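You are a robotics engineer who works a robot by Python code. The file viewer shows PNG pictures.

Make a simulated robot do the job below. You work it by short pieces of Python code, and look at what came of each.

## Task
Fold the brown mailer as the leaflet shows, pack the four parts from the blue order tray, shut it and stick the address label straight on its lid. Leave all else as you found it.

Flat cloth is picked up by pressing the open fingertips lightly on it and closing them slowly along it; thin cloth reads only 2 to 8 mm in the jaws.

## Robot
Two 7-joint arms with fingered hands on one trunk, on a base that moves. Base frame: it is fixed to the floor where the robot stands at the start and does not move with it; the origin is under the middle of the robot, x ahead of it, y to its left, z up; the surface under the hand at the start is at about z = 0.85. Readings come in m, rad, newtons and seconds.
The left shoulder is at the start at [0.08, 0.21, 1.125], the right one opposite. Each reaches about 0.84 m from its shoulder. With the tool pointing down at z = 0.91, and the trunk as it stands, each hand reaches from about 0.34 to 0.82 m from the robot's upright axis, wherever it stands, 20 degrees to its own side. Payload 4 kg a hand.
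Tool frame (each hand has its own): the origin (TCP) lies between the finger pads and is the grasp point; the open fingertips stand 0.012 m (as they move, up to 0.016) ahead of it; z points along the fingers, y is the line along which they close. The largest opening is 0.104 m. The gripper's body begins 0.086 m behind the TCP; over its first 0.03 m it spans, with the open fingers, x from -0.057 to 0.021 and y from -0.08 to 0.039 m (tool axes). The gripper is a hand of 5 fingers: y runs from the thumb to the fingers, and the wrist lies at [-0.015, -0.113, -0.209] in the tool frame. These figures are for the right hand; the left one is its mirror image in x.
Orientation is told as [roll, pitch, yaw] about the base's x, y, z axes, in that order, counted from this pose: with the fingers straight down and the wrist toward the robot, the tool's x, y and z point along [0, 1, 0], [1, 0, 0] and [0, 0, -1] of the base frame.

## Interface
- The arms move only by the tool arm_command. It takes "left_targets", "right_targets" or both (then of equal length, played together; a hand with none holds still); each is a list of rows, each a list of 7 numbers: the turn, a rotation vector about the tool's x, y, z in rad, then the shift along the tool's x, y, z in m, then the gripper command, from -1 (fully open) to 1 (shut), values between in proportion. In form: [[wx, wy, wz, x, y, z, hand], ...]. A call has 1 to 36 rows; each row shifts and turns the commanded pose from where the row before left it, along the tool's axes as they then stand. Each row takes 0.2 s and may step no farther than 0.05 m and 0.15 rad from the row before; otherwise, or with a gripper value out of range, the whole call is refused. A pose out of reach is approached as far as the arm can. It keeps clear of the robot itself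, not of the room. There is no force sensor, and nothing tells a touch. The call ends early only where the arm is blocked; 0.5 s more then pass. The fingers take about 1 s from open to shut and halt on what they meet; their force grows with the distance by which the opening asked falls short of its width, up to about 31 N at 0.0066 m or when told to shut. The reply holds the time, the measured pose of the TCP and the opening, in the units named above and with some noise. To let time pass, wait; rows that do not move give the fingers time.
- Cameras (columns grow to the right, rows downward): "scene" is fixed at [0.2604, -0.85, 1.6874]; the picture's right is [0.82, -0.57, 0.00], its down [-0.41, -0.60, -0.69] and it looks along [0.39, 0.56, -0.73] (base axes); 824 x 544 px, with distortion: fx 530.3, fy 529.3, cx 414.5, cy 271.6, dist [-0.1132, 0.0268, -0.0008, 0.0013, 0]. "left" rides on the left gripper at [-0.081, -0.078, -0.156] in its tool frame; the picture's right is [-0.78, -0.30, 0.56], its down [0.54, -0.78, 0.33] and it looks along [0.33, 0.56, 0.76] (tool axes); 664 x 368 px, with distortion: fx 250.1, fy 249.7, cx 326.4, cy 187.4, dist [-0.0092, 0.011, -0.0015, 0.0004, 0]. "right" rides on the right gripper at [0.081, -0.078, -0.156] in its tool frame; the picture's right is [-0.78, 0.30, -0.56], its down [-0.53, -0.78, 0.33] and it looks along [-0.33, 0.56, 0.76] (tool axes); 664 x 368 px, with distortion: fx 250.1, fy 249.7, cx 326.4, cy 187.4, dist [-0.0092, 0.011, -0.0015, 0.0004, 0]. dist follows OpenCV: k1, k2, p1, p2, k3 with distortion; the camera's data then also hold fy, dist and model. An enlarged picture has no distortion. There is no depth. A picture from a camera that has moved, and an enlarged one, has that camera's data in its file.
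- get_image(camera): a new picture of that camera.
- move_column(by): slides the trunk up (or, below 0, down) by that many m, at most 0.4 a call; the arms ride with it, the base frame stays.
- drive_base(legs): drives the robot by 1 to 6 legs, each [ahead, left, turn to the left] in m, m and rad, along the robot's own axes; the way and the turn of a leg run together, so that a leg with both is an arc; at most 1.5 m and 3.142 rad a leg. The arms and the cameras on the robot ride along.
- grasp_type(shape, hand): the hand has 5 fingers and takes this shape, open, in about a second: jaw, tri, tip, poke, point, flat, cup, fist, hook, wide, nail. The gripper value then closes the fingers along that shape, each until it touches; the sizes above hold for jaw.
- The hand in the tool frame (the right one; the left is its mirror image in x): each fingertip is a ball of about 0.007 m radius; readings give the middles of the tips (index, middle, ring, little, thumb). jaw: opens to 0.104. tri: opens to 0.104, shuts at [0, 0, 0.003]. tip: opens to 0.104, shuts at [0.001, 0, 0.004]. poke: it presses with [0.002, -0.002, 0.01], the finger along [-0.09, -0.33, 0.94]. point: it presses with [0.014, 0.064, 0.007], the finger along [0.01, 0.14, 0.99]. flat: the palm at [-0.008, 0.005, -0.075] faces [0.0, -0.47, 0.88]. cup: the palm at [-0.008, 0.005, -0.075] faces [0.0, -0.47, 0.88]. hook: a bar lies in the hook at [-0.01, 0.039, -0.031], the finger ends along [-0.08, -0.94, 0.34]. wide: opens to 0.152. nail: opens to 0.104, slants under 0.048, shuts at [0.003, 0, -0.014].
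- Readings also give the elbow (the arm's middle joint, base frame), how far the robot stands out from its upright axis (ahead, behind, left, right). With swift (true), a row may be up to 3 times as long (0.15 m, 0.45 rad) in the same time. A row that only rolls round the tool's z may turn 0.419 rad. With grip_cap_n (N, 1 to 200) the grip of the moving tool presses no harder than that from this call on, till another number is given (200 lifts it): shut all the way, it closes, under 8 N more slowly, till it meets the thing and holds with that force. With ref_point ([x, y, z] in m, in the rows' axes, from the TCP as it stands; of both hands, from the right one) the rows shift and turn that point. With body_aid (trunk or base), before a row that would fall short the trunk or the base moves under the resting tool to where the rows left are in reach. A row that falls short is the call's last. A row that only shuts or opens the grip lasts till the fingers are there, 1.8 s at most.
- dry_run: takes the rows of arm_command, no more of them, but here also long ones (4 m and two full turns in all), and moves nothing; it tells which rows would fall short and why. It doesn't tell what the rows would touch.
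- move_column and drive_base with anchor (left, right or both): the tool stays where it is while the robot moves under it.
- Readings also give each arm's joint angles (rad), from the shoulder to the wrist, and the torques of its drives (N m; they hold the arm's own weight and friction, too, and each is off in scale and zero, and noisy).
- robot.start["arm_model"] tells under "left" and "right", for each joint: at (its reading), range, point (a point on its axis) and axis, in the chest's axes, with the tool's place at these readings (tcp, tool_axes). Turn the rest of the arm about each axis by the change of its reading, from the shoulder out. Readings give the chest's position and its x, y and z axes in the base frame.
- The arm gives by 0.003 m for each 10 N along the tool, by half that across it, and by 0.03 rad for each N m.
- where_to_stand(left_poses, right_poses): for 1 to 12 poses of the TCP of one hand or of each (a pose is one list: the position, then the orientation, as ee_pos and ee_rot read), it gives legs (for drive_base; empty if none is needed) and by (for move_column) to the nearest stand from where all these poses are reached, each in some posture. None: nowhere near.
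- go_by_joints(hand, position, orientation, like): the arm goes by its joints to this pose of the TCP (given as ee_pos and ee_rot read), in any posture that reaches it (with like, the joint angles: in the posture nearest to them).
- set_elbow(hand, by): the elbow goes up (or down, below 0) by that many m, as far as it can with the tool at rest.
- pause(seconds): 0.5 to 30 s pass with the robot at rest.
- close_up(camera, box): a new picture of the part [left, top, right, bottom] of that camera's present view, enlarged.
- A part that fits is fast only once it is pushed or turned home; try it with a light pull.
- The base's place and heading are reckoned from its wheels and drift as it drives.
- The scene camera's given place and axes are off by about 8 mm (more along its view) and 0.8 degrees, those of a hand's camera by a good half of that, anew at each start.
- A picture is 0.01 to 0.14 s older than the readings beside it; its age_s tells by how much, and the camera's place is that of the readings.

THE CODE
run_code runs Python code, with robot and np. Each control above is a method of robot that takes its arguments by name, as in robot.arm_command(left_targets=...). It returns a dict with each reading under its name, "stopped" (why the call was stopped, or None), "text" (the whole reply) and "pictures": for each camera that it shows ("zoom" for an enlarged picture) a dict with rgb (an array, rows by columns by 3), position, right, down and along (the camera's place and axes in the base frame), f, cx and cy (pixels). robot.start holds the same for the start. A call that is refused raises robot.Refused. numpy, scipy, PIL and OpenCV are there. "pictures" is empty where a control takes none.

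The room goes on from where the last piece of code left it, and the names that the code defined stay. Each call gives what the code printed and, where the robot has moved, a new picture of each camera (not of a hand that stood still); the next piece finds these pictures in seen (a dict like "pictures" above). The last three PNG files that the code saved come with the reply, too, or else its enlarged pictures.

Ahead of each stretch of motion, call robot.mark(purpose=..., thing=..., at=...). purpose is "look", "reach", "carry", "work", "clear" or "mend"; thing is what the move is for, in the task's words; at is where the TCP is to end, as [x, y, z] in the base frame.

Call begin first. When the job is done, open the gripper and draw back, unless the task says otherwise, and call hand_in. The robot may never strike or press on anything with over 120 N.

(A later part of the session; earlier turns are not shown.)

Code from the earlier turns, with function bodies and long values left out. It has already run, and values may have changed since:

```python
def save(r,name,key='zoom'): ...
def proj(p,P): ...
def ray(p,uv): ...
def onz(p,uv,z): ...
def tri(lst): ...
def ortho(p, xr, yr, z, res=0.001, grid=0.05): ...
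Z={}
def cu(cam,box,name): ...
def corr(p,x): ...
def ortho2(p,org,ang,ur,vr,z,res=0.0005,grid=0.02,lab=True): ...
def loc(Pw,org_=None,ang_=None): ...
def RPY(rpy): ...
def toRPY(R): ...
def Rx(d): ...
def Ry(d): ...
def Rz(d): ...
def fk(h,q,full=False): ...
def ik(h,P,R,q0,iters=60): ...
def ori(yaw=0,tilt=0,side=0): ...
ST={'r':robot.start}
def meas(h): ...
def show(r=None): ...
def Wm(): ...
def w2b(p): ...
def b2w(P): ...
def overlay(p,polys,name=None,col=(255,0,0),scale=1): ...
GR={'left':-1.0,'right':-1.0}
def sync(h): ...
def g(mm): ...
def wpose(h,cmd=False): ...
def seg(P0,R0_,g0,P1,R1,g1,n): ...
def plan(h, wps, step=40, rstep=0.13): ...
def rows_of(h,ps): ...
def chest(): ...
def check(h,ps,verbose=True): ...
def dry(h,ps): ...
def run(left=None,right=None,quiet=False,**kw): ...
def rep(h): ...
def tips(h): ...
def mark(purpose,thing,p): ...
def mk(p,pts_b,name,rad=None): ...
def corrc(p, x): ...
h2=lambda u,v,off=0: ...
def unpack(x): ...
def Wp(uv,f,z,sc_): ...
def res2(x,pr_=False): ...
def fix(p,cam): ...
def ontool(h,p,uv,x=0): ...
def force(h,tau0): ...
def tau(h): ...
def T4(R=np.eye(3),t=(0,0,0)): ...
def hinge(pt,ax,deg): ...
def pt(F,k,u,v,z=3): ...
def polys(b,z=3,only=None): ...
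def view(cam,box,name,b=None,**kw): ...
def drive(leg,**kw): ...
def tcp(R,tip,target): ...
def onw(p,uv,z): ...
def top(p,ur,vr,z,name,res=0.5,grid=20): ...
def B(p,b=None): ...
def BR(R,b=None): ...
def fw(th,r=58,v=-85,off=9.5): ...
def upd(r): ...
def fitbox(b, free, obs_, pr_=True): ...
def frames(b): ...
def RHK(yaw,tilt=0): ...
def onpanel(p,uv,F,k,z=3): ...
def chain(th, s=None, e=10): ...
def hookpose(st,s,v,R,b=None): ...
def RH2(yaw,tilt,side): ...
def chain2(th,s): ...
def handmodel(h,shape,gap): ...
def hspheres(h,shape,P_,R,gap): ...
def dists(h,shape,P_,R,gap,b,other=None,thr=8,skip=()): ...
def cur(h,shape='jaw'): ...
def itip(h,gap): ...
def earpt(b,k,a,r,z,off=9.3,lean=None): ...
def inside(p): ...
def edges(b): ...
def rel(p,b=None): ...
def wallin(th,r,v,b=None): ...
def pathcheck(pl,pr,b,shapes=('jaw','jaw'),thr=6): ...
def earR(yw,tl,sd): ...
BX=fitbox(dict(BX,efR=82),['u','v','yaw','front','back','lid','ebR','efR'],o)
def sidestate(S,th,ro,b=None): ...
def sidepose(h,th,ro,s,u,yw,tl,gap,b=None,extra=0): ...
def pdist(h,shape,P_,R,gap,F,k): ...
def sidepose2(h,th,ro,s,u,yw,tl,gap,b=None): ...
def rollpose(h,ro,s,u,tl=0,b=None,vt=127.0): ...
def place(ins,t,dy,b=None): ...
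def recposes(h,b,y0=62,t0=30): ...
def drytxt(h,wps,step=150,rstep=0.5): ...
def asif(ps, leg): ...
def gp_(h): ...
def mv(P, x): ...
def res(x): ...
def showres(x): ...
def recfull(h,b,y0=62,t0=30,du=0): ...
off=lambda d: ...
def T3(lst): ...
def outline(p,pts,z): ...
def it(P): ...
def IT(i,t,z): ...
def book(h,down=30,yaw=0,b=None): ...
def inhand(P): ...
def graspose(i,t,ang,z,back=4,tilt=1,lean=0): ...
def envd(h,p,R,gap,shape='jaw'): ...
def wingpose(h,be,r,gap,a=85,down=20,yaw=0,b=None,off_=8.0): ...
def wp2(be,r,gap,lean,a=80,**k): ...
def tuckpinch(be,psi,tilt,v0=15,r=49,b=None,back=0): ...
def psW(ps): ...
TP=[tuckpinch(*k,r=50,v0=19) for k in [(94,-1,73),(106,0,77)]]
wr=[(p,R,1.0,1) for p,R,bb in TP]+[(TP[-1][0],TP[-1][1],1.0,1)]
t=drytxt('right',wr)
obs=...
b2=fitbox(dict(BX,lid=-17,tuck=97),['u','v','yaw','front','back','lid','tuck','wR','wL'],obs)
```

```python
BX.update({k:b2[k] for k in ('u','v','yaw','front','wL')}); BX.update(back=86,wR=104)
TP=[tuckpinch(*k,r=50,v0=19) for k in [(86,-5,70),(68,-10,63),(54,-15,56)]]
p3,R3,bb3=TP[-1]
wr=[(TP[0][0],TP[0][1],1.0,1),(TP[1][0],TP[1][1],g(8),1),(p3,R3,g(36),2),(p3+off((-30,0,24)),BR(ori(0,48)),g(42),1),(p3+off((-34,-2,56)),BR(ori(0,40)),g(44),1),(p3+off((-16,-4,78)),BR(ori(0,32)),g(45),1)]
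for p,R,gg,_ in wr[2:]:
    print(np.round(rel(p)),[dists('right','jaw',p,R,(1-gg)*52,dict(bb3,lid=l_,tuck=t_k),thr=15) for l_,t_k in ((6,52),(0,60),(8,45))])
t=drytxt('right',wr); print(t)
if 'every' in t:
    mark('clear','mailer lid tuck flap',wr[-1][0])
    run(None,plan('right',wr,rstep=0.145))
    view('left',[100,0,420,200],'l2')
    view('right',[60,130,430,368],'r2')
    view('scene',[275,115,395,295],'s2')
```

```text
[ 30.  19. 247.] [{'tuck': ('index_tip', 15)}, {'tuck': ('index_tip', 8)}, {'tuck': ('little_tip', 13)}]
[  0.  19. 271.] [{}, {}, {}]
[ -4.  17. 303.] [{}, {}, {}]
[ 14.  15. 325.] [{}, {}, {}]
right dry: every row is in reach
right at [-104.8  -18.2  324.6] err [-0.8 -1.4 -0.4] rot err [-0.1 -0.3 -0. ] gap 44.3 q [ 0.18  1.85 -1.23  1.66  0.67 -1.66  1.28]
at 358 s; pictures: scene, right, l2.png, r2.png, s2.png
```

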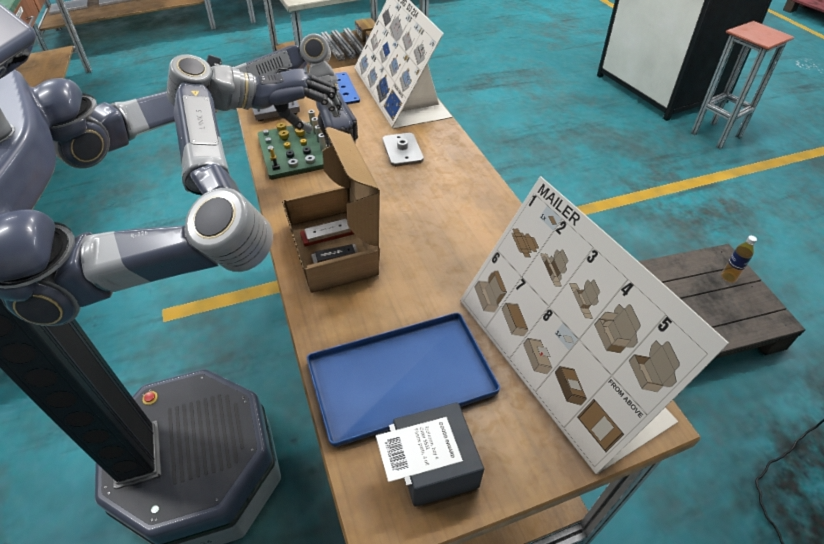

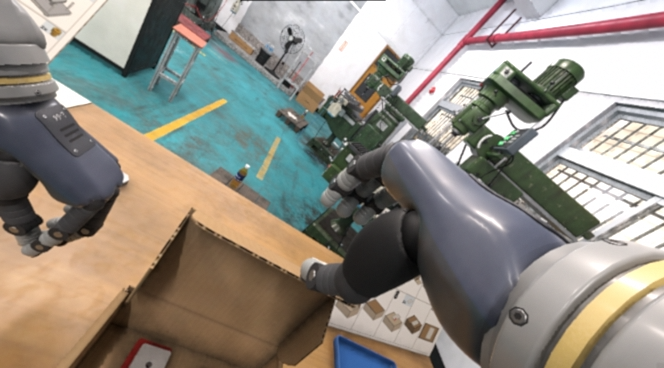

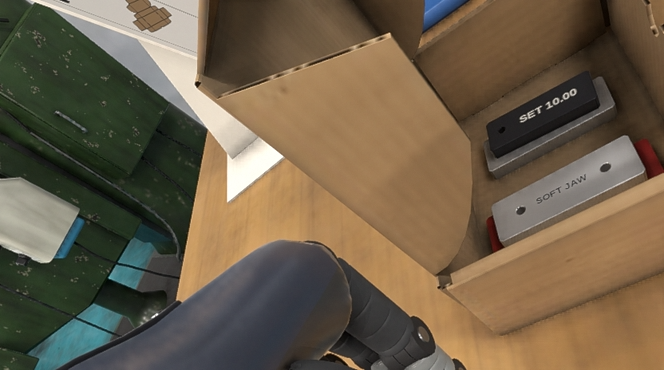

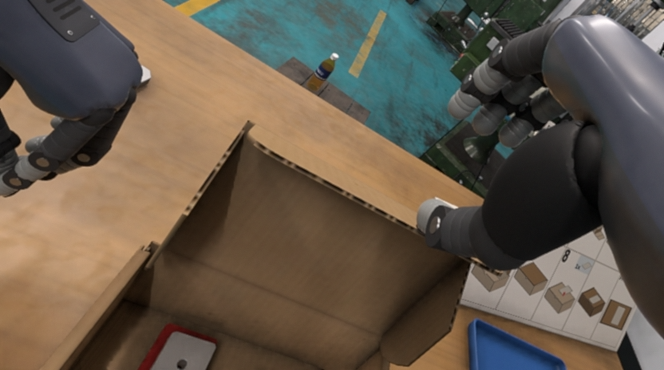

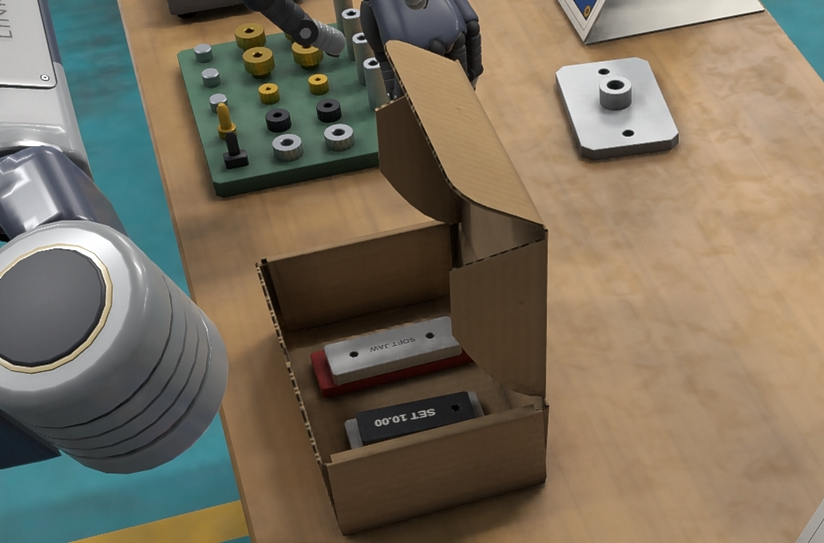

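```python
obs=[(Z['s2'],(450,269),'wR',(261,-166.7,1.5)),(Z['s2'],(453,334),'wR',(212,-166.7,0)),(Z['s2'],(544,225),'tuck',(290,-100.5,0)),(Z['s2'],(459,63),'tuck',(290,100.5,0)),(Z['s2'],(378,107),'wL',(261,166.7,1.5)),(Z['s2'],(380,169),'wL',(212,166.7,3)),(Z['s2'],(546,480),'sR',(75,-116.5,0)),(Z['s2'],(544,410),'sR',(75.3,-187.8,0)),(Z['s2'],(329,464),'sR',(-75.3,-187.8,0)),(Z['s2'],(344,535),'sR',(-75,-116.5,0)),(Z['s2'],(321,463),'front',(-145.3,-112.5,1.5)),(Z['s2'],(258,265),'front',(-145.3,112.5,1.5)),(Z['s2'],(420,122),'tuck',(355,85,1.5),(355,-85,1.5)),(Z['s2'],(548,404),'back',(146,-112.5,1.5)),
(Z['r2'],(300,172),'tuck',(355,85,1.5),(355,-85,1.5)),(Z['r2'],(400,221),'tuck',(355,85,1.5),(355,-85,1.5)),(Z['r2'],(248,123),'wL',(284,105,1.5)),(Z['r2'],(186,213),'wL',(261,166.7,1.5)),(Z['r2'],(452,328),'wR',(261,-166.7,1.5)),
(Z['l2'],(390,34),'wL',(261,166.7,0)),(Z['l2'],(471,142),'wL',(212,166.7,0)),(Z['l2'],(218,100),'wL',(284,105,0)),(Z['l2'],(495,334),'sL',(75,116.5,0)),(Z['l2'],(451,284),'sL',(75.3,187.8,0)),(Z['l2'],(199,83),'tuck',(290,100.5,1.5)),(Z['l2'],(439,280),'back',(146,112.5,1.5))]
b2=fitbox(dict(BX,lid=0,tuck=55),['u','v','yaw','front','back','lid','tuck','wR','wL'],obs)
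BX.update({k:b2[k] for k in ('u','v','yaw','front','back','lid','tuck','wR','wL')})
def lidstate(al,be,b=None):
    b=dict(b or BX); b['lid']=180-b['back']-al; b['tuck']=be; return b
def vgrip(al,be,tilt,gap,r=44,v0=15,b=None):
    b=lidstate(al,be,b); F=frames(b); R=BR(ori(0,tilt),b)
    c=pt(F,'tuck',290+r,v0,-8.0)
    return c-R@np.array([0,-(gap/2+7.5),2.5]),R,gap,b
CL=[(94,55,22,45),(82,56,22,45),(70,57,24,45),(57,60,26,45),(45,67,29,45),(37,80,32,45),(32,93,35,45),(28,102,38,42),(22,101,38,42)]
for k in CL:
    p,R,gp,bb=vgrip(*k); F=frames(bb)
    print(k,np.round(rel(p)),'tip',np.round(rel(pt(F,'tuck',355,0,0)))[[0,2]],dists('right','jaw',p,R,gp,bb,thr=25))
F=frames(BX); print('wall top inner',np.round(rel(pt(F,'front',-145.3,30,3)),1))
```

```text
{'u': -115.5, 'v': -31.8, 'yaw': 9.8, 'front': 87.6, 'back': 86.6, 'lid': -1.2, 'tuck': 62.4, 'wR': 101.9, 'wL': 91.8} res [4.9 2.9 3.7 2.8 6.2 3.9 5.6 5.5 8.  6.7 4.9 2.7 2.9 5.  2.2 0.5 5.  3.3
 2.9 4.5 5.3 4.  5.2 8.8 1.8 7.4]
(94, 55, 22, 45) [ 87.  15. 265.] tip [ 39. 259.] {'tuck': ('thumb_tip', 0)}
(82, 56, 22, 45) [ 50.  15. 257.] tip [  1. 245.] {'tuck': ('thumb_tip', 0)}
(70, 57, 24, 45) [ 15.  15. 242.] tip [-34. 224.] {'tuck': ('thumb_tip', 0)}
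(57, 60, 26, 45) [-18.  15. 216.] tip [-65. 192.] {'lid': ('middle_tip', 25), 'tuck': ('thumb_tip', 0)}
(45, 67, 29, 45) [-42.  15. 184.] tip [-84. 152.] {'lid': ('middle_tip', 13), 'tuck': ('thumb_tip', 0)}
(37, 80, 32, 45) [-51.  15. 154.] tip [-85. 116.] {'lid': ('middle_tip', 5), 'tuck': ('thumb_tip', 0)}
(32, 93, 35, 45) [-50.  15. 135.] tip [-76.  93.] {'lid': ('middle_tip', 1), 'tuck': ('thumb_tip', 0)}
(28, 102, 38, 42) [-49.  15. 120.] tip [-68.  78.] {'front': ('thumb_tip', 20), 'lid': ('middle_tip', -3), 'tuck': ('thumb_tip', 0)}
(22, 101, 38, 42) [-52.  15. 105.] tip [-69.  63.] {'front': ('thumb_tip', 4), 'lid': ('middle_tip', -6), 'tuck': ('thumb_tip', 0)}
wall top inner [-76.   30.   72.3]
at 358 s; pictures: none, as the robot has not moved
```

```python
def vgrip(al,be,tilt,gap,r=44,v0=15,b=None,off_=9.0):
    b=lidstate(al,be,b); F=frames(b); R=BR(ori(0,tilt),b)
    c=pt(F,'tuck',290+r,v0,-off_)
    return c-R@np.array([0,-(gap/2+7.5),2.5]),R,gap,b
CL=[(94,62,24,45),(86,63,24,45),(77,64,25,45),(67,65,26,45),(57,67,28,45)]
VP=[vgrip(*k) for k in CL]
p0,R0_=VP[0][:2]
wr=[(p0+off((-14,0,32)),BR(ori(0,27)),g(45))]+[(p,R,g(gp),1) for p,R,gp,bb in VP]+[(VP[-1][0],VP[-1][1],g(45),1)]
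print([np.round(rel(x[0])) for x in wr])
t=drytxt('right',wr); print(t)
if 'every' in t:
    mark('work','mailer lid',wr[-1][0])
    run(None,plan('right',wr))
    view('left',[260,0,520,190],'l2')
    view('right',[60,130,430,368],'r2',VP[-1][3])
    view('scene',[275,150,395,295],'s2',VP[-1][3])
```

```text
[array([ 69.,  15., 295.]), array([ 83.,  15., 263.]), array([ 59.,  15., 258.]), array([ 32.,  15., 248.]), array([  5.,  15., 233.]), array([-20.,  15., 213.]), array([-20.,  15., 213.])]
right dry: every row is in reach
right at [-137.7  -20.3  213.7] err [-0.3 -0.   1.1] rot err [ 0.1 -0.1 -0. ] gap 44.3 q [ 0.19  1.66 -1.37  1.84  0.56 -1.71  1.45]
at 360 s; pictures: scene, right, l2.png, r2.png, s2.png
```

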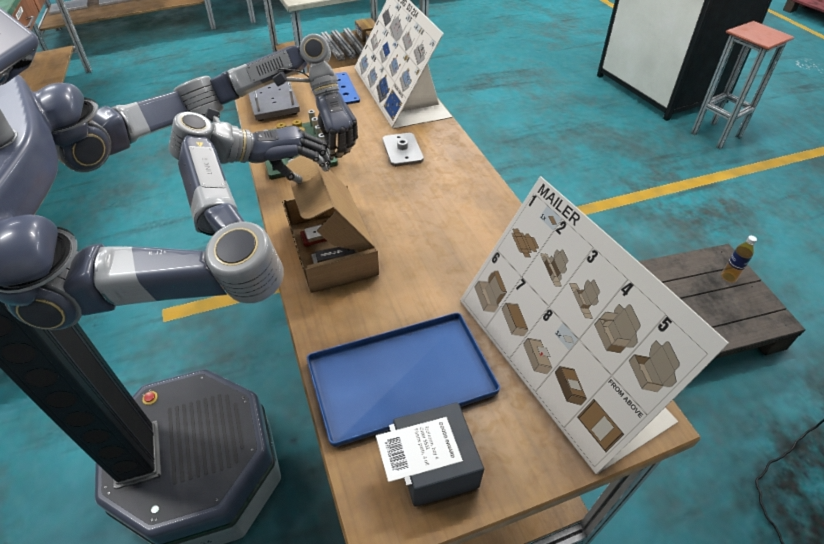

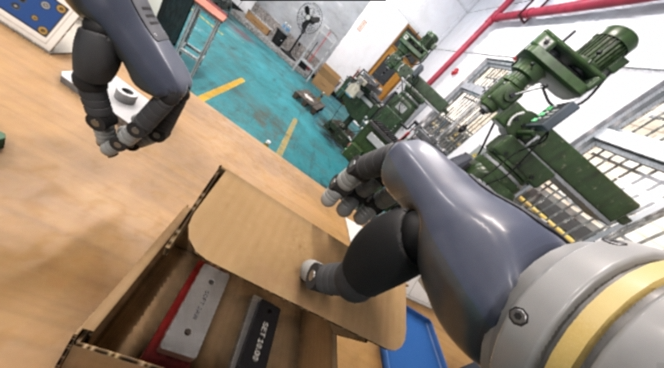

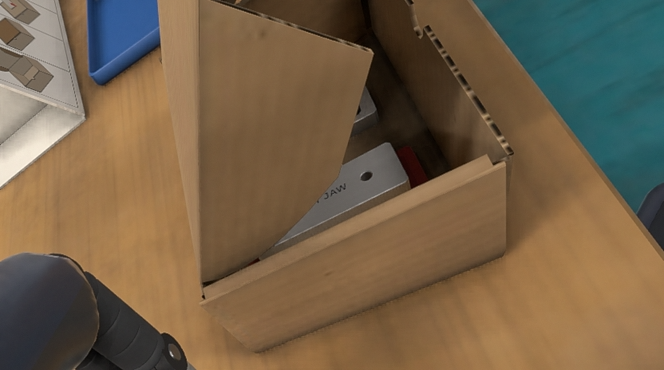

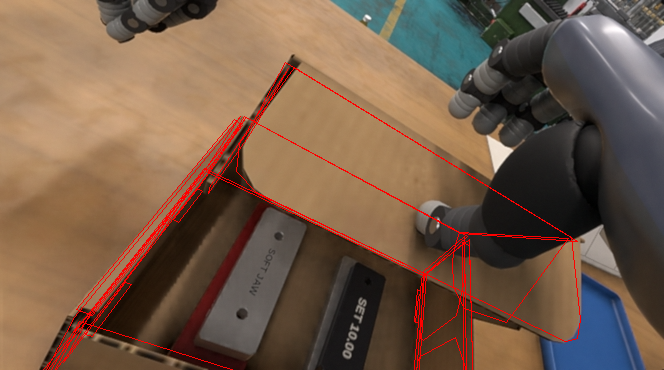

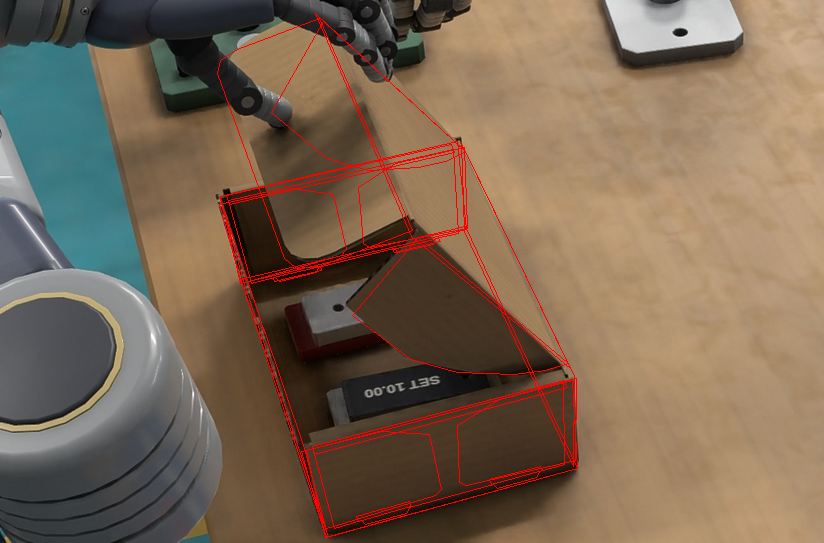

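```python
Rb=BR(Ry(8)@ori(-90))
wl=[(B((104,125,80)),BR(Ry(7)@ori(-86)),1.0),(B((100,45,48)),Rb,1.0),(B((92,20,38)),Rb,1.0,1),(B((91.5,20,38)),Rb,1.0,1)]
VP=[vgrip(*k) for k in [(51,69,29,45),(45,72,30,45),(40,77,32,45)]]
wr=[(p,R,g(gp),2) for p,R,gp,bb in VP]
for p,R,*_ in wl: print(np.round(rel(p)),dists('left','jaw',p,R,0,lidstate(50,70),other=('right','jaw',VP[0][0],VP[0][1],45),thr=20))
t=drytxt('left',wl); print(t); t2=drytxt('right',wr+[(p,R,g(gp),1) for p,R,gp,bb in [vgrip(32,93,38,45),vgrip(28,102,44,42),vgrip(22,101,45,42)]]); print(t2)
if 'every' in t:
    mark('work','mailer lid',wr[-1][0])
    run(plan('left',wl),plan('right',wr))
    view('left',[260,0,664,300],'l2',VP[-1][3])
    view('right',[60,130,430,368],'r2',VP[-1][3])
    view('scene',[275,150,395,295],'s2',VP[-1][3])
```

```text
[104. 125.  80.] {'back': ('index_tip', 12), 'lid': ('index', 14), 'ebL': ('index_tip', 12), 'wL': ('index', 16), 'sL': ('index_tip', 14), 'rL': ('index_tip', 18), 'iL': ('index_tip', 20)}
[100.  45.  48.] {'back': ('index_tip', 8), 'lid': ('index', 9)}
[92. 20. 38.] {'back': ('index_tip', 0), 'lid': ('index', 2)}
[92. 20. 38.] {'back': ('index_tip', 0), 'lid': ('index', 2)}
left dry: every row is in reach
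right dry: every row is in reach
left at [-29.1   5.   38.4] err [-0.3  1.4  0.4] rot err [ 0.1 -0.1 -0.1] gap 0.2 q [-0.03  1.46 -0.96  0.17  1.61 -1.55 -1.34]
right at [-166.9  -26.3  166.5] err [-0.6 -1.   1.1] rot err [ 0.2  0.  -0.1] gap 45.3 q [ 0.17  1.57 -1.56  1.98  0.37 -1.78  1.64]
at 363 s; pictures: scene, right, left, l2.png, r2.png, s2.png
```

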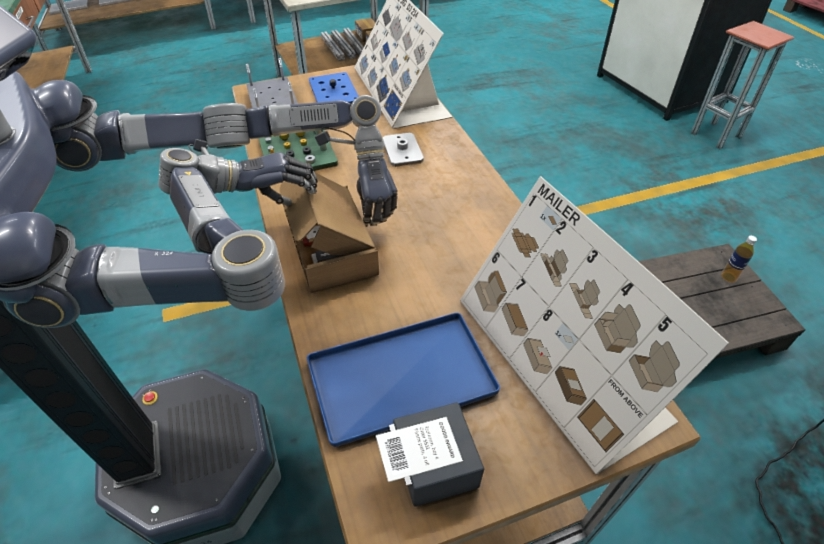

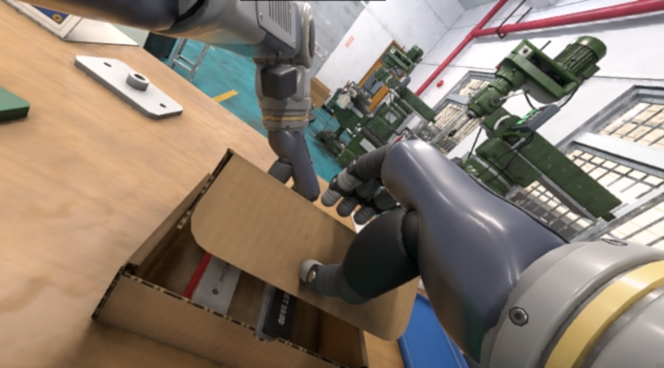

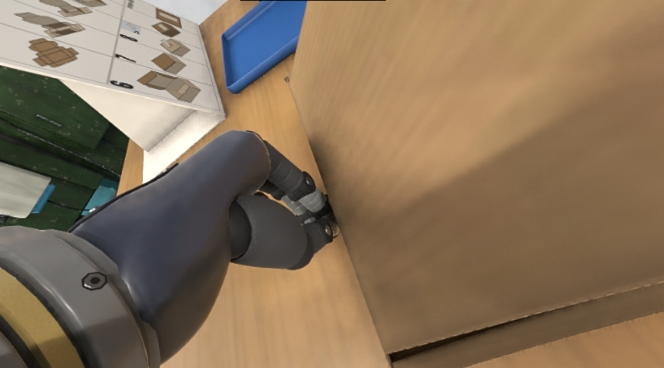

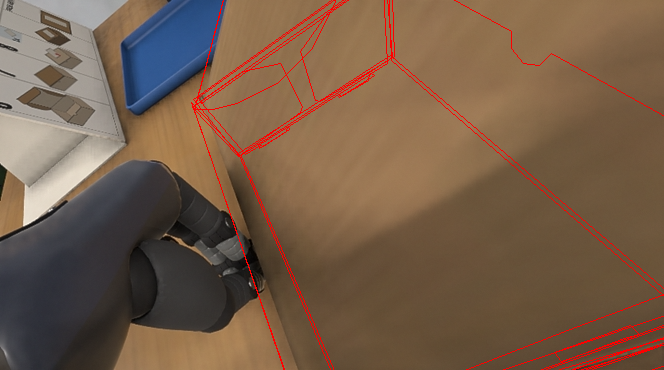

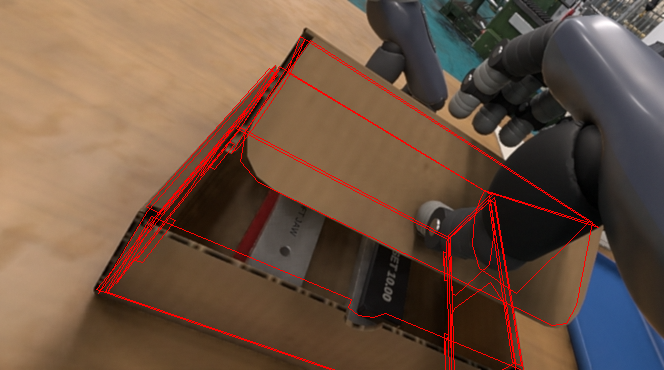

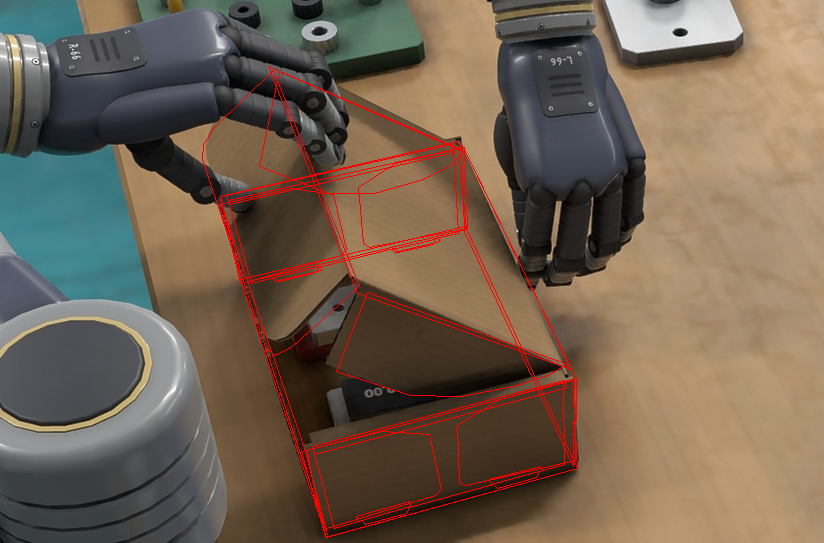

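```python
VP=[vgrip(*k) for k in [(36,85,35,45),(32,94,40,44),(29,102,43,43)]]
wr=[(p,R,g(gp),1) for p,R,gp,bb in VP]; wr.append(wr[-1])
run(None,plan('right',wr))
rep('left')
view('right',[60,130,430,368],'r2',VP[-1][3])
view('scene',[275,185,385,295],'s2')
view('right',[90,170,400,368],'r3')
```

```text
right at [-168.7  -26.7  126.5] err [-0.7 -1.1  1.2] rot err [-0.2 -0.   0.1] gap 43.3 q [ 0.13  1.47 -1.84  1.99  0.03 -1.82  1.83]
left at [-29.    3.6  38.7] err [-0.3  0.   0.7] rot err [ 0.1 -0.1 -0.1] gap 0.2 q [-0.03  1.46 -0.96  0.17  1.61 -1.55 -1.35]
at 364 s; pictures: scene, right, r2.png, s2.png, r3.png
```

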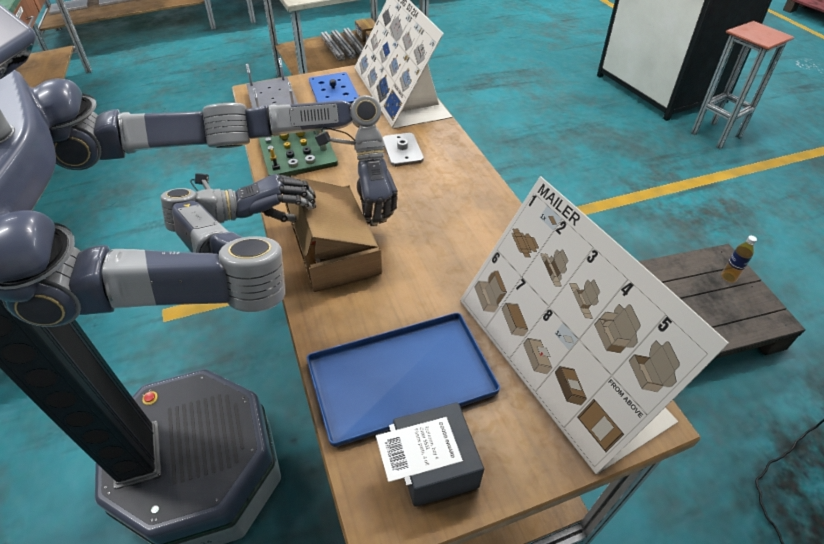

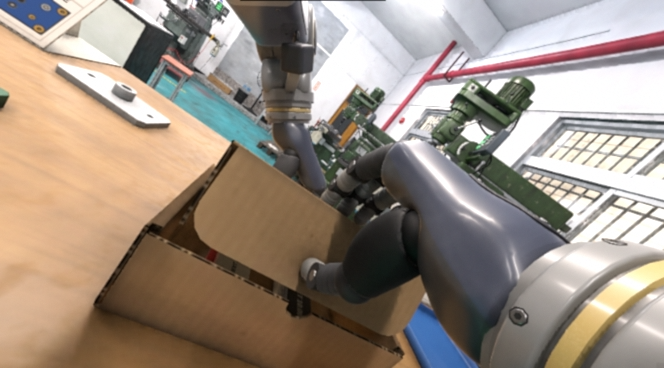

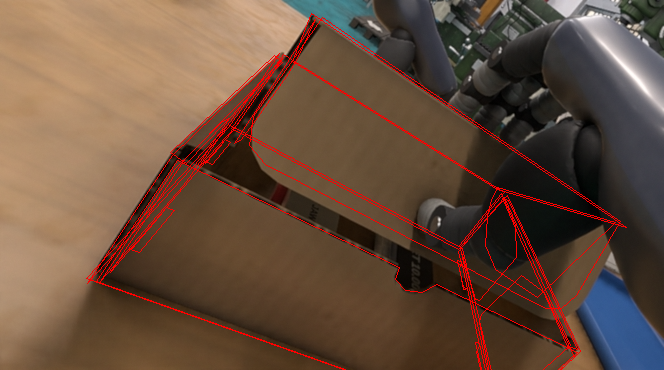

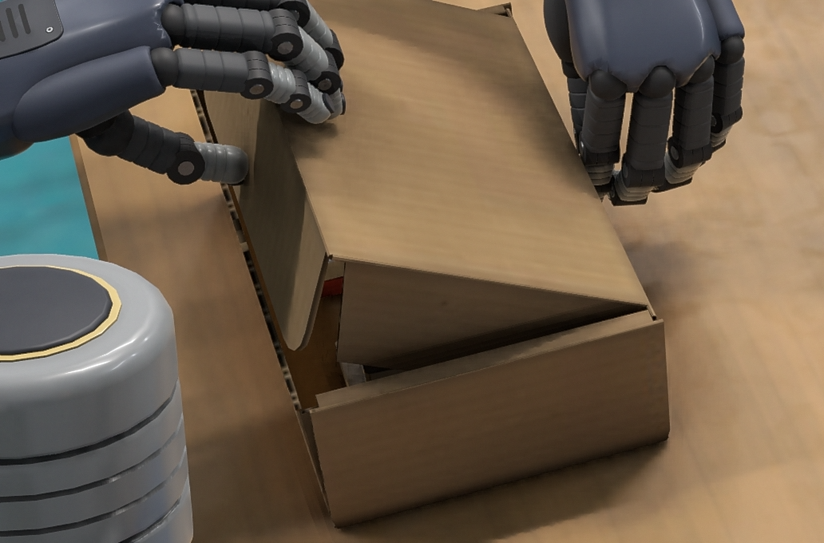

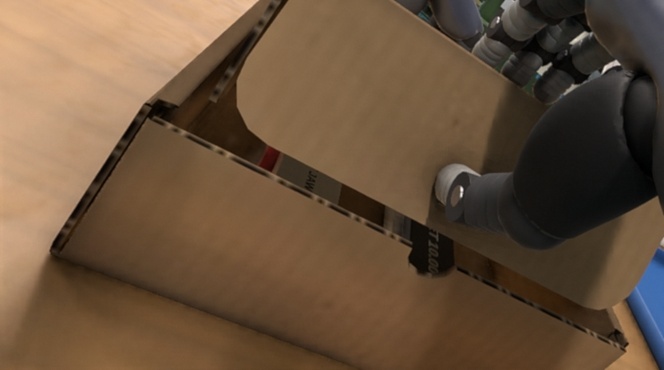

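```python
obs=[(Z['s2'],(329,256),'tuck',(290,-100.5,0)),(Z['s2'],(345,262),'wR',(284,-105,0)),(Z['s2'],(336,361),'wR',(261,-166.7,0)),(Z['s2'],(663,320),'sR',(75.3,-187.8,0)),(Z['s2'],(670,436),'sR',(75,-116.5,0)),(Z['s2'],(336,526),'sR',(-75,-116.5,0)),(Z['s2'],(311,410),'sR',(-75.3,-187.8,0)),(Z['s2'],(298,409),'front',(-145.3,-112.5,1.5)),(Z['s2'],(509,2),'sL',(75.3,187.8,0)),(Z['s2'],(244,243),'front',(-145.3,-10.7,1.5)),(Z['s2'],(275,310),'tuck',(355,85,0),(355,-85,0)),(Z['s2'],(250,238),'tuck',(355,85,0),(355,-85,0)),(Z['s2'],(647,307),'lid',(146,-105,0)),(Z['s2'],(215,150),'front',(-145.3,10.7,1.5),(-145.3,112.5,1.5)),
(Z['r3'],(152,119),'front',(-145.3,112.5,1.5)),(Z['r3'],(410,243),'front',(-145.3,10.7,1.5)),(Z['r3'],(454,266),'front',(-145.3,-10.7,1.5)),(Z['r3'],(627,347),'front',(-145.3,-112.5,1.5)),(Z['r3'],(51,253),'sL',(-75,116.5,0)),(Z['r3'],(146,103),'sL',(-75.3,187.8,0)),(Z['r3'],(264,142),'tuck',(355,85,0)),(Z['r3'],(584,308),'tuck',(355,-85,0)),(Z['r3'],(380,203),'tuck',(355,85,0),(355,-85,0)),(Z['r3'],(237,83),'tuck',(340,100,0))]
b2=fitbox(lidstate(29,100),['u','v','yaw','front','back','lid','tuck','wR'],obs)
F=frames(b2); print('alpha',180-b2['back']-b2['lid'],'tip',np.round(rel(pt(F,'tuck',355,0,0),b2),1),'wall',np.round(rel(pt(F,'front',-145.3,30,3),b2),1))
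print([np.round(rel(t,b2),1) for t in tips('right')],dists('right','jaw',*wpose('right'),43,b2,thr=25))
```

```text
{'u': -108.8, 'v': -30.1, 'yaw': 10.2, 'front': 85.2, 'back': 92.8, 'lid': 59.0, 'tuck': 101.2, 'wR': 106.1} res [ 3.6  9.6  1.1  7.   6.4 10.1 11.4  7.9  3.5 15.   0.4  0.2  1.5  7.3
  2.6  4.   3.5  4.7  8.2  4.6 16.2  7.6  2.9  8.7]
alpha 28.17083269379428 tip [-76.4  -0.   79.2] wall [-78.9  30.   72.2]
[array([-35. ,  20.4, 143.2]), array([-34.9,   3.2, 143. ]), array([-37.3, -12.6, 146. ]), array([-44.2, -27.9, 157.3]), array([-78.1,  13.4, 103.9])] {'front': ('thumb_tip', 23), 'lid': ('middle_tip', 3), 'tuck': ('thumb_tip', 1)}
at 364 s; pictures: none, as the robot has not moved
```

```python
BX.update({k:b2[k] for k in ('u','v','yaw','front')}); BX['back']=91.5
pc,Rc=wpose('right',True)
wr=[(pc+off((4,0,-2)),Rc,g(43),1),(pc+off((5,0,-10)),Rc,g(43),1),(pc+off((4.5,0,-17)),Rc,g(43),1),(pc+off((4.5,0,-17)),Rc,g(43),1)]
run(None,plan('right',wr))
rep('left')
view('scene',[275,185,385,295],'s2')
view('right',[90,150,400,368],'r3')
```

```text
right at [-165.8  -25.9  108.5] err [-2.3 -1.1  0.2] rot err [-0.1  0.1  0.2] gap 42.1 q [ 0.13  1.44 -1.88  1.96 -0.01 -1.8   1.85]
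left at [-29.1   3.5  38.7] err [-0.4  0.   0.7] rot err [ 0.1 -0.1 -0.1] gap 0.2 q [-0.03  1.46 -0.96  0.17  1.61 -1.55 -1.35]
at 365 s; pictures: scene, right, s2.png, r3.png
```

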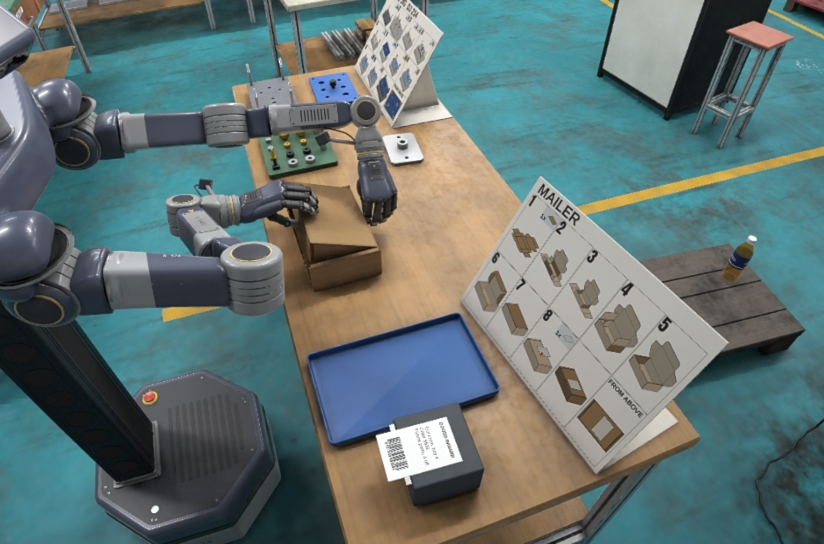

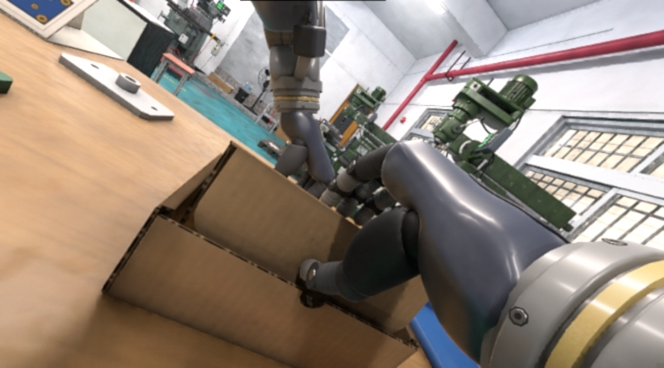

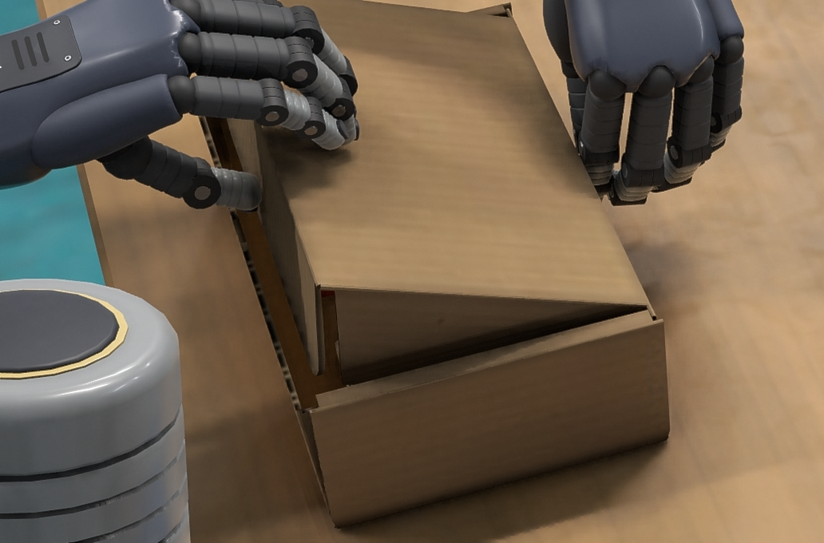

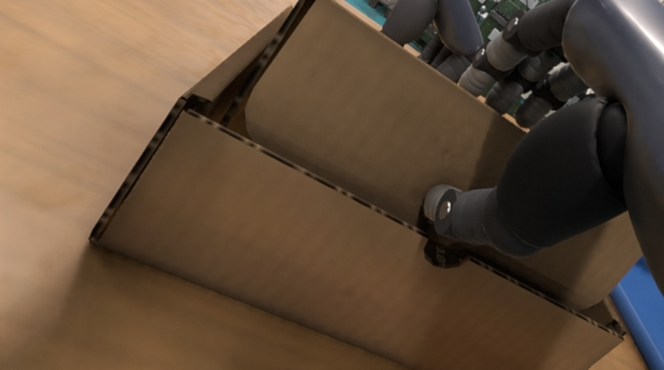

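```python
import inspect
print(BX)
rep('right'); rep('left')
print(tips('right')); print(tips('left'))
r=robot.get_image(camera='scene')
from PIL import Image
Image.fromarray(r['pictures']['scene']['rgb']).save('/tmp/sc.png')
r=robot.get_image(camera='right')
Image.fromarray(r['pictures']['right']['rgb']).save('/tmp/rc.png')
r=robot.get_image(camera='left')
Image.fromarray(r['pictures']['left']['rgb']).save('/tmp/lc.png')
```

```text
{'u': -108.75680604167196, 'v': -30.124177167156763, 'yaw': 10.220166939229363, 'z': 0, 'front': 85.2317751727979, 'back': 91.5, 'lid': -1.2134046441178044, 'tuck': 62.43968499339626, 'efL': 90, 'efR': 90, 'ebL': 90, 'ebR': 90, 'sL': 90, 'sR': 90, 'rL': 100, 'rR': 100, 'iL': 80, 'iR': 80, 'wL': 91.82268071856865, 'wR': 101.92373404841088, 'pitch': 0, 'roll': 0}
right at [-165.8  -25.9  108.5] err [-2.3 -1.1  0.2] rot err [-0.1  0.1  0.2] gap 42.1 q [ 0.13  1.44 -1.88  1.96 -0.01 -1.8   1.85]
left at [-29.1   3.5  38.7] err [-0.4  0.   0.7] rot err [ 0.1 -0.1 -0.1] gap 0.2 q [-0.03  1.46 -0.96  0.17  1.61 -1.55 -1.35]
[[-143.88464386  -15.40470573  125.15838978]
 [-140.69293185  -32.30765867  124.97630093]
 [-140.20854101  -48.2599791   127.927375  ]
 [-144.22668093  -64.5824053   139.25402299]
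 [-184.93904697  -29.0417867    83.82201346]]
[[-34.76312179  -2.70876188  36.57811633]
 [-20.03104942   1.74722654  33.87068008]
 [ -1.07876524   5.19593929  33.73913357]
 [ 14.66593524   4.9272639   44.92493798]
 [-28.91699235   3.76961101  37.25889191]]
at 365 s; pictures: sc.png, rc.png, lc.png
```

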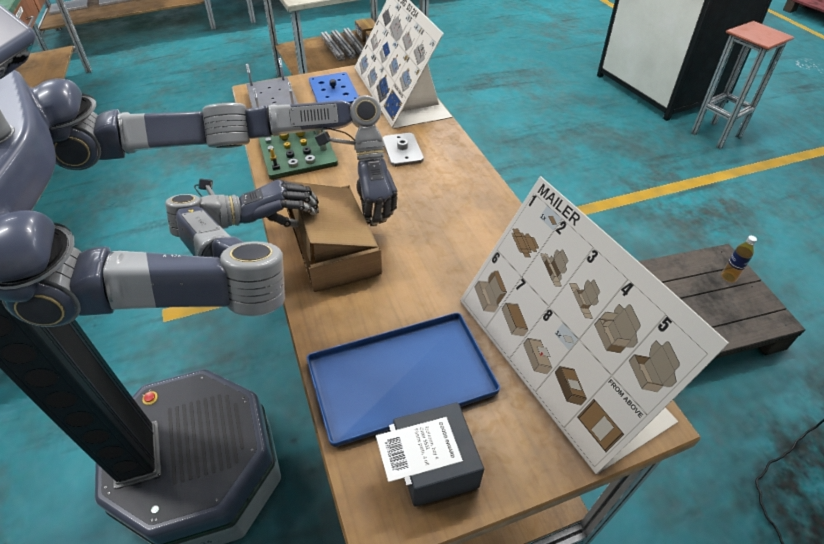

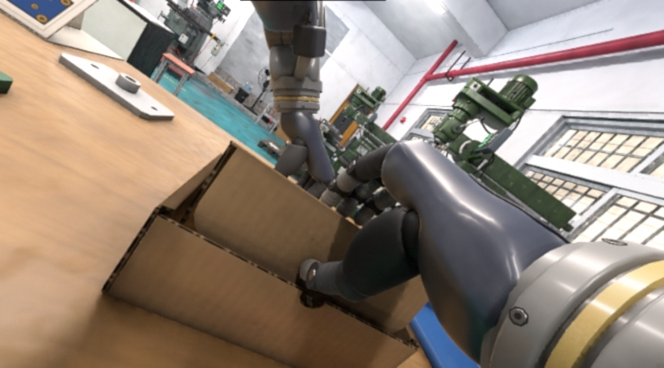

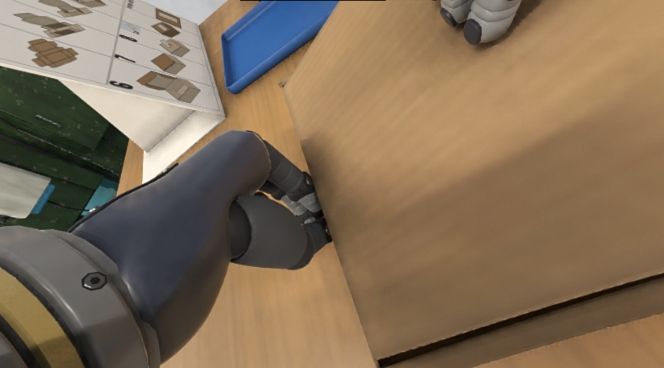

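```python
view('right',[90,130,440,368],'a1')
view('scene',[270,160,410,300],'a2')
```

```text
at 365 s; pictures: a1.png, a2.png
```

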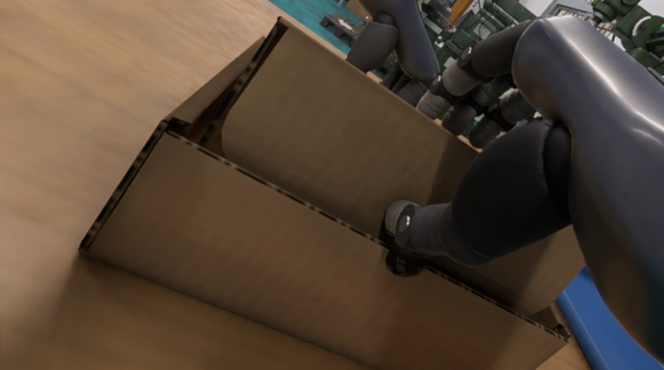

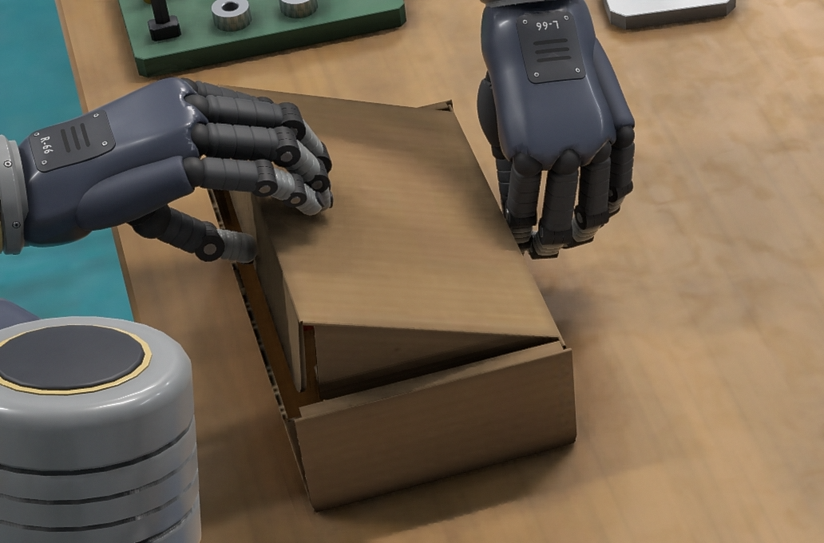

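```python
def twotip(f,t,v0=14):
    # f: finger tips centre (u,z), t: thumb tip centre (u,z) in box axes
    d=np.array(f,float)-np.array(t,float); L=np.linalg.norm(d); tilt=np.degrees(np.arctan2(d[1],d[0])); gap=L-15
    R=BR(ori(0,tilt)); m=(np.array(f,float)+np.array(t,float))/2
    return B((m[0],v0,m[1]))-R@np.array([0,0,3.]),R,gap,tilt
print([np.round(rel(t),1) for t in tips('right')])
print(rel(wpose('right',True)[0]))
W_=[]
for f,t,al in [((-31,124.5),(-73,84),21),((-34,112),(-77,84),15),((-37,103),(-92,80),10.5),((-40,92),(-101,66),5),((-42,82),(-104,54),0)]:
    p,R,gap,tilt=twotip(f,t); print(np.round(rel(p),1),round(gap,1),round(tilt,1),dists('right','jaw',p,R,gap,lidstate(al,95),thr=6))
    W_.append((p,R,g(gap)))
print(drytxt('right',W_[1:]))
```

```text
[array([-32. ,  20.7, 125.2]), array([-31.8,   3.5, 125. ]), array([-34.2, -12.3, 127.9]), array([-41. , -27.6, 139.3]), array([-74.8,  14.6,  83.8])]
[-52.96849568  14.96341996 108.28922984]
[-54.1  14.  106.4] 43.3 44.0 {'front': ('thumb_tip', 5), 'lid': ('middle_tip', 1), 'tuck': ('thumb_tip', -9)}
[-57.1  14.  100.5] 36.3 33.1 {'front': ('thumb_tip', 3), 'lid': ('middle_tip', 0), 'tuck': ('thumb_tip', -3)}
[-65.7  14.   94.3] 44.6 22.7 {'front': ('thumb_tip', 5), 'lid': ('middle_tip', 0)}
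[-71.7  14.   81.8] 51.3 23.1 {'lid': ('middle_tip', -1)}
[-74.2  14.   70.7] 53.0 24.3 {'lid': ('middle_tip', -1)}
right dry: every row is in reach
at 365 s; pictures: scene
```

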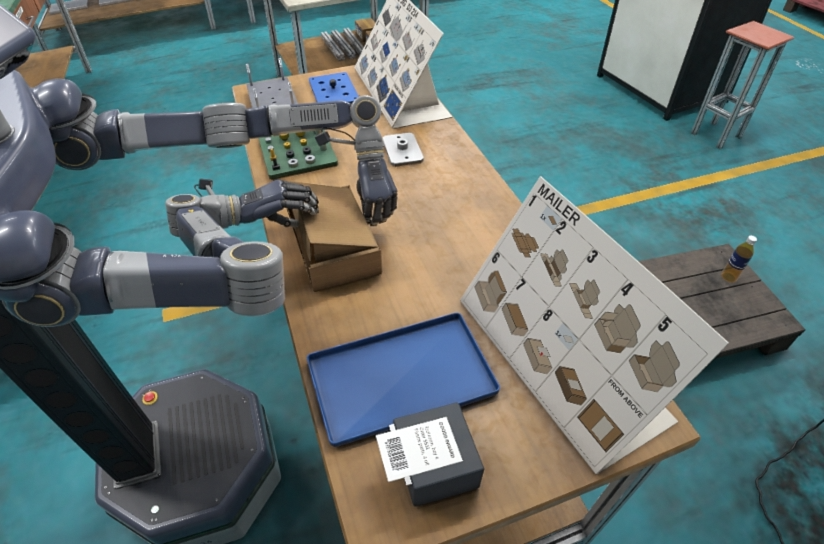

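```python
p1,R1,_,t1=twotip((-26.5,110),(-78.3,84),14.8)
p2,R2,gap2,t2=twotip((-30,101),(-90,79),14.8)
print(t1,t2,gap2,GR['right'],g(43))
mark('work','the mailer\'s lid',p2)
run(right=plan('right',[(p1,R1,None,4),(p2,R2,g(gap2),3)]))
print([np.round(rel(t),1) for t in tips('right')])
view('right',[90,130,440,368],'a1')
view('scene',[270,160,410,300],'a2')
```

```text
26.65347051971674 20.136303428248137 48.90618123468183 0.17307692307692313 0.17307692307692313
right at [-171.1  -27.8   93.8] err [ 0.4 -1.4  1. ] rot err [-0.1 -0.5 -0.1] gap 49.1 q [ 0.2   1.48 -1.61  1.92  0.47 -1.67  1.64]
[array([-30.5,  20.2, 100.3]), array([-28.3,   3.1, 101.7]), array([-30.9, -14.7, 105.4]), array([-33.5, -29. , 117.2]), array([-90.2,  14. ,  79.7])]
at 367 s; pictures: scene, right, a1.png, a2.png
```

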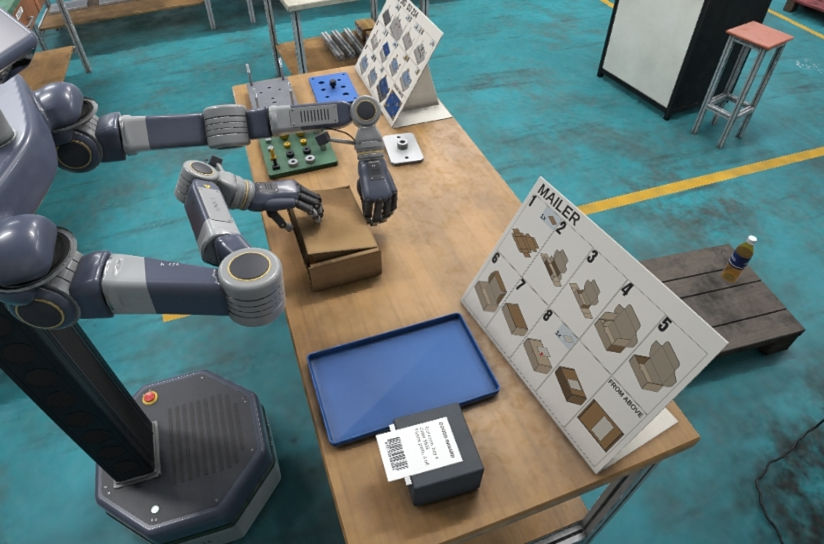

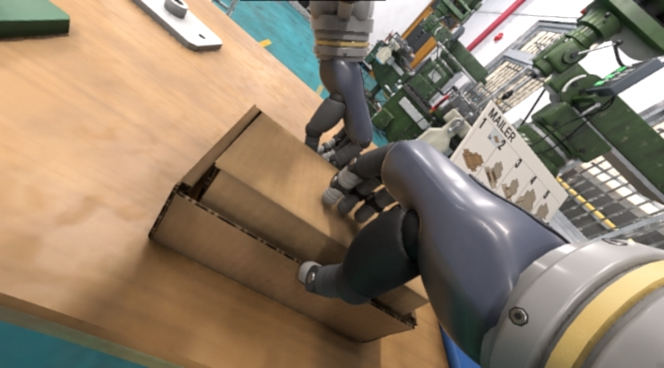

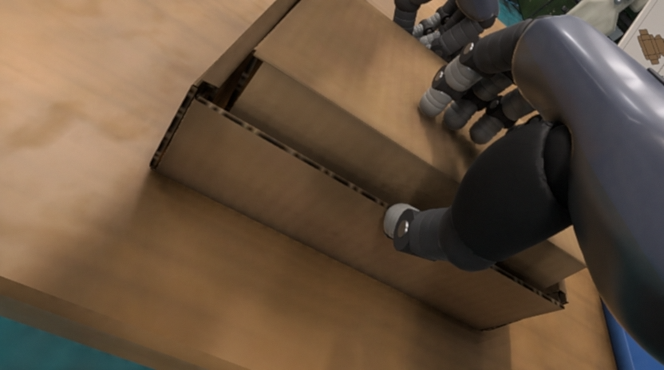

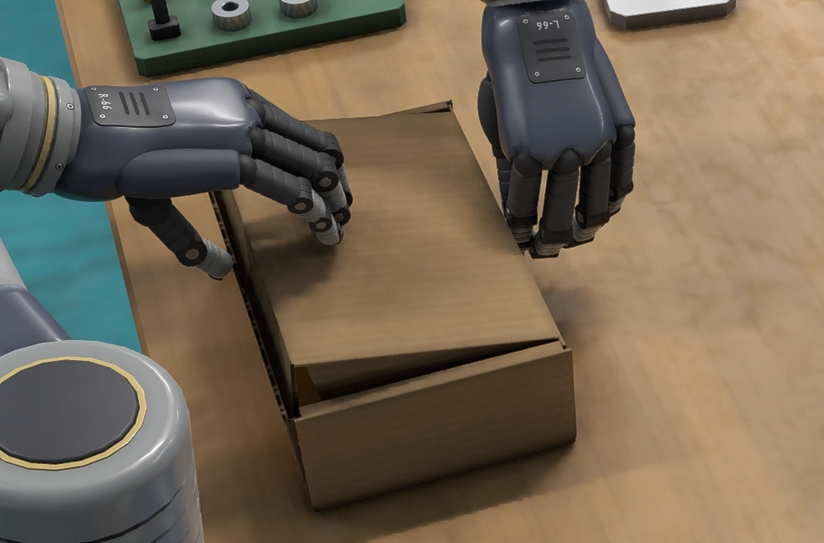

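```python
p3,R3,gap3,t3=twotip((-33,93),(-100,69),14.8)
p4,R4,gap4,t4=twotip((-34,82.5),(-101,58.5),14.8)
print(t3,gap3,t4,gap4)
mark('work','the mailer\'s lid',p4)
run(right=plan('right',[(p3,R3,g(gap3),2),(p4,R4,None,3)]))
print([np.round(rel(t),1) for t in tips('right')])
view('right',[90,90,440,368],'a1')
view('scene',[270,160,410,300],'a2')
```

```text
19.707978842978722 56.16881339463234 19.707978842978722 56.16881339463234
right at [-179.8  -29.5   74. ] err [-1.  -1.8  0.7] rot err [ 0.1 -0.1 -0.1] gap 56.6 q [ 0.2   1.44 -1.65  1.93  0.43 -1.67  1.67]
[array([-35.8,  19.3,  82.1]), array([-34.8,   2.6,  81.7]), array([-35.9, -14.7,  86.6]), array([-36.7, -28.6,  97.9]), array([-102.9,   13.3,   59.4])]
at 368 s; pictures: scene, right, a1.png, a2.png
```

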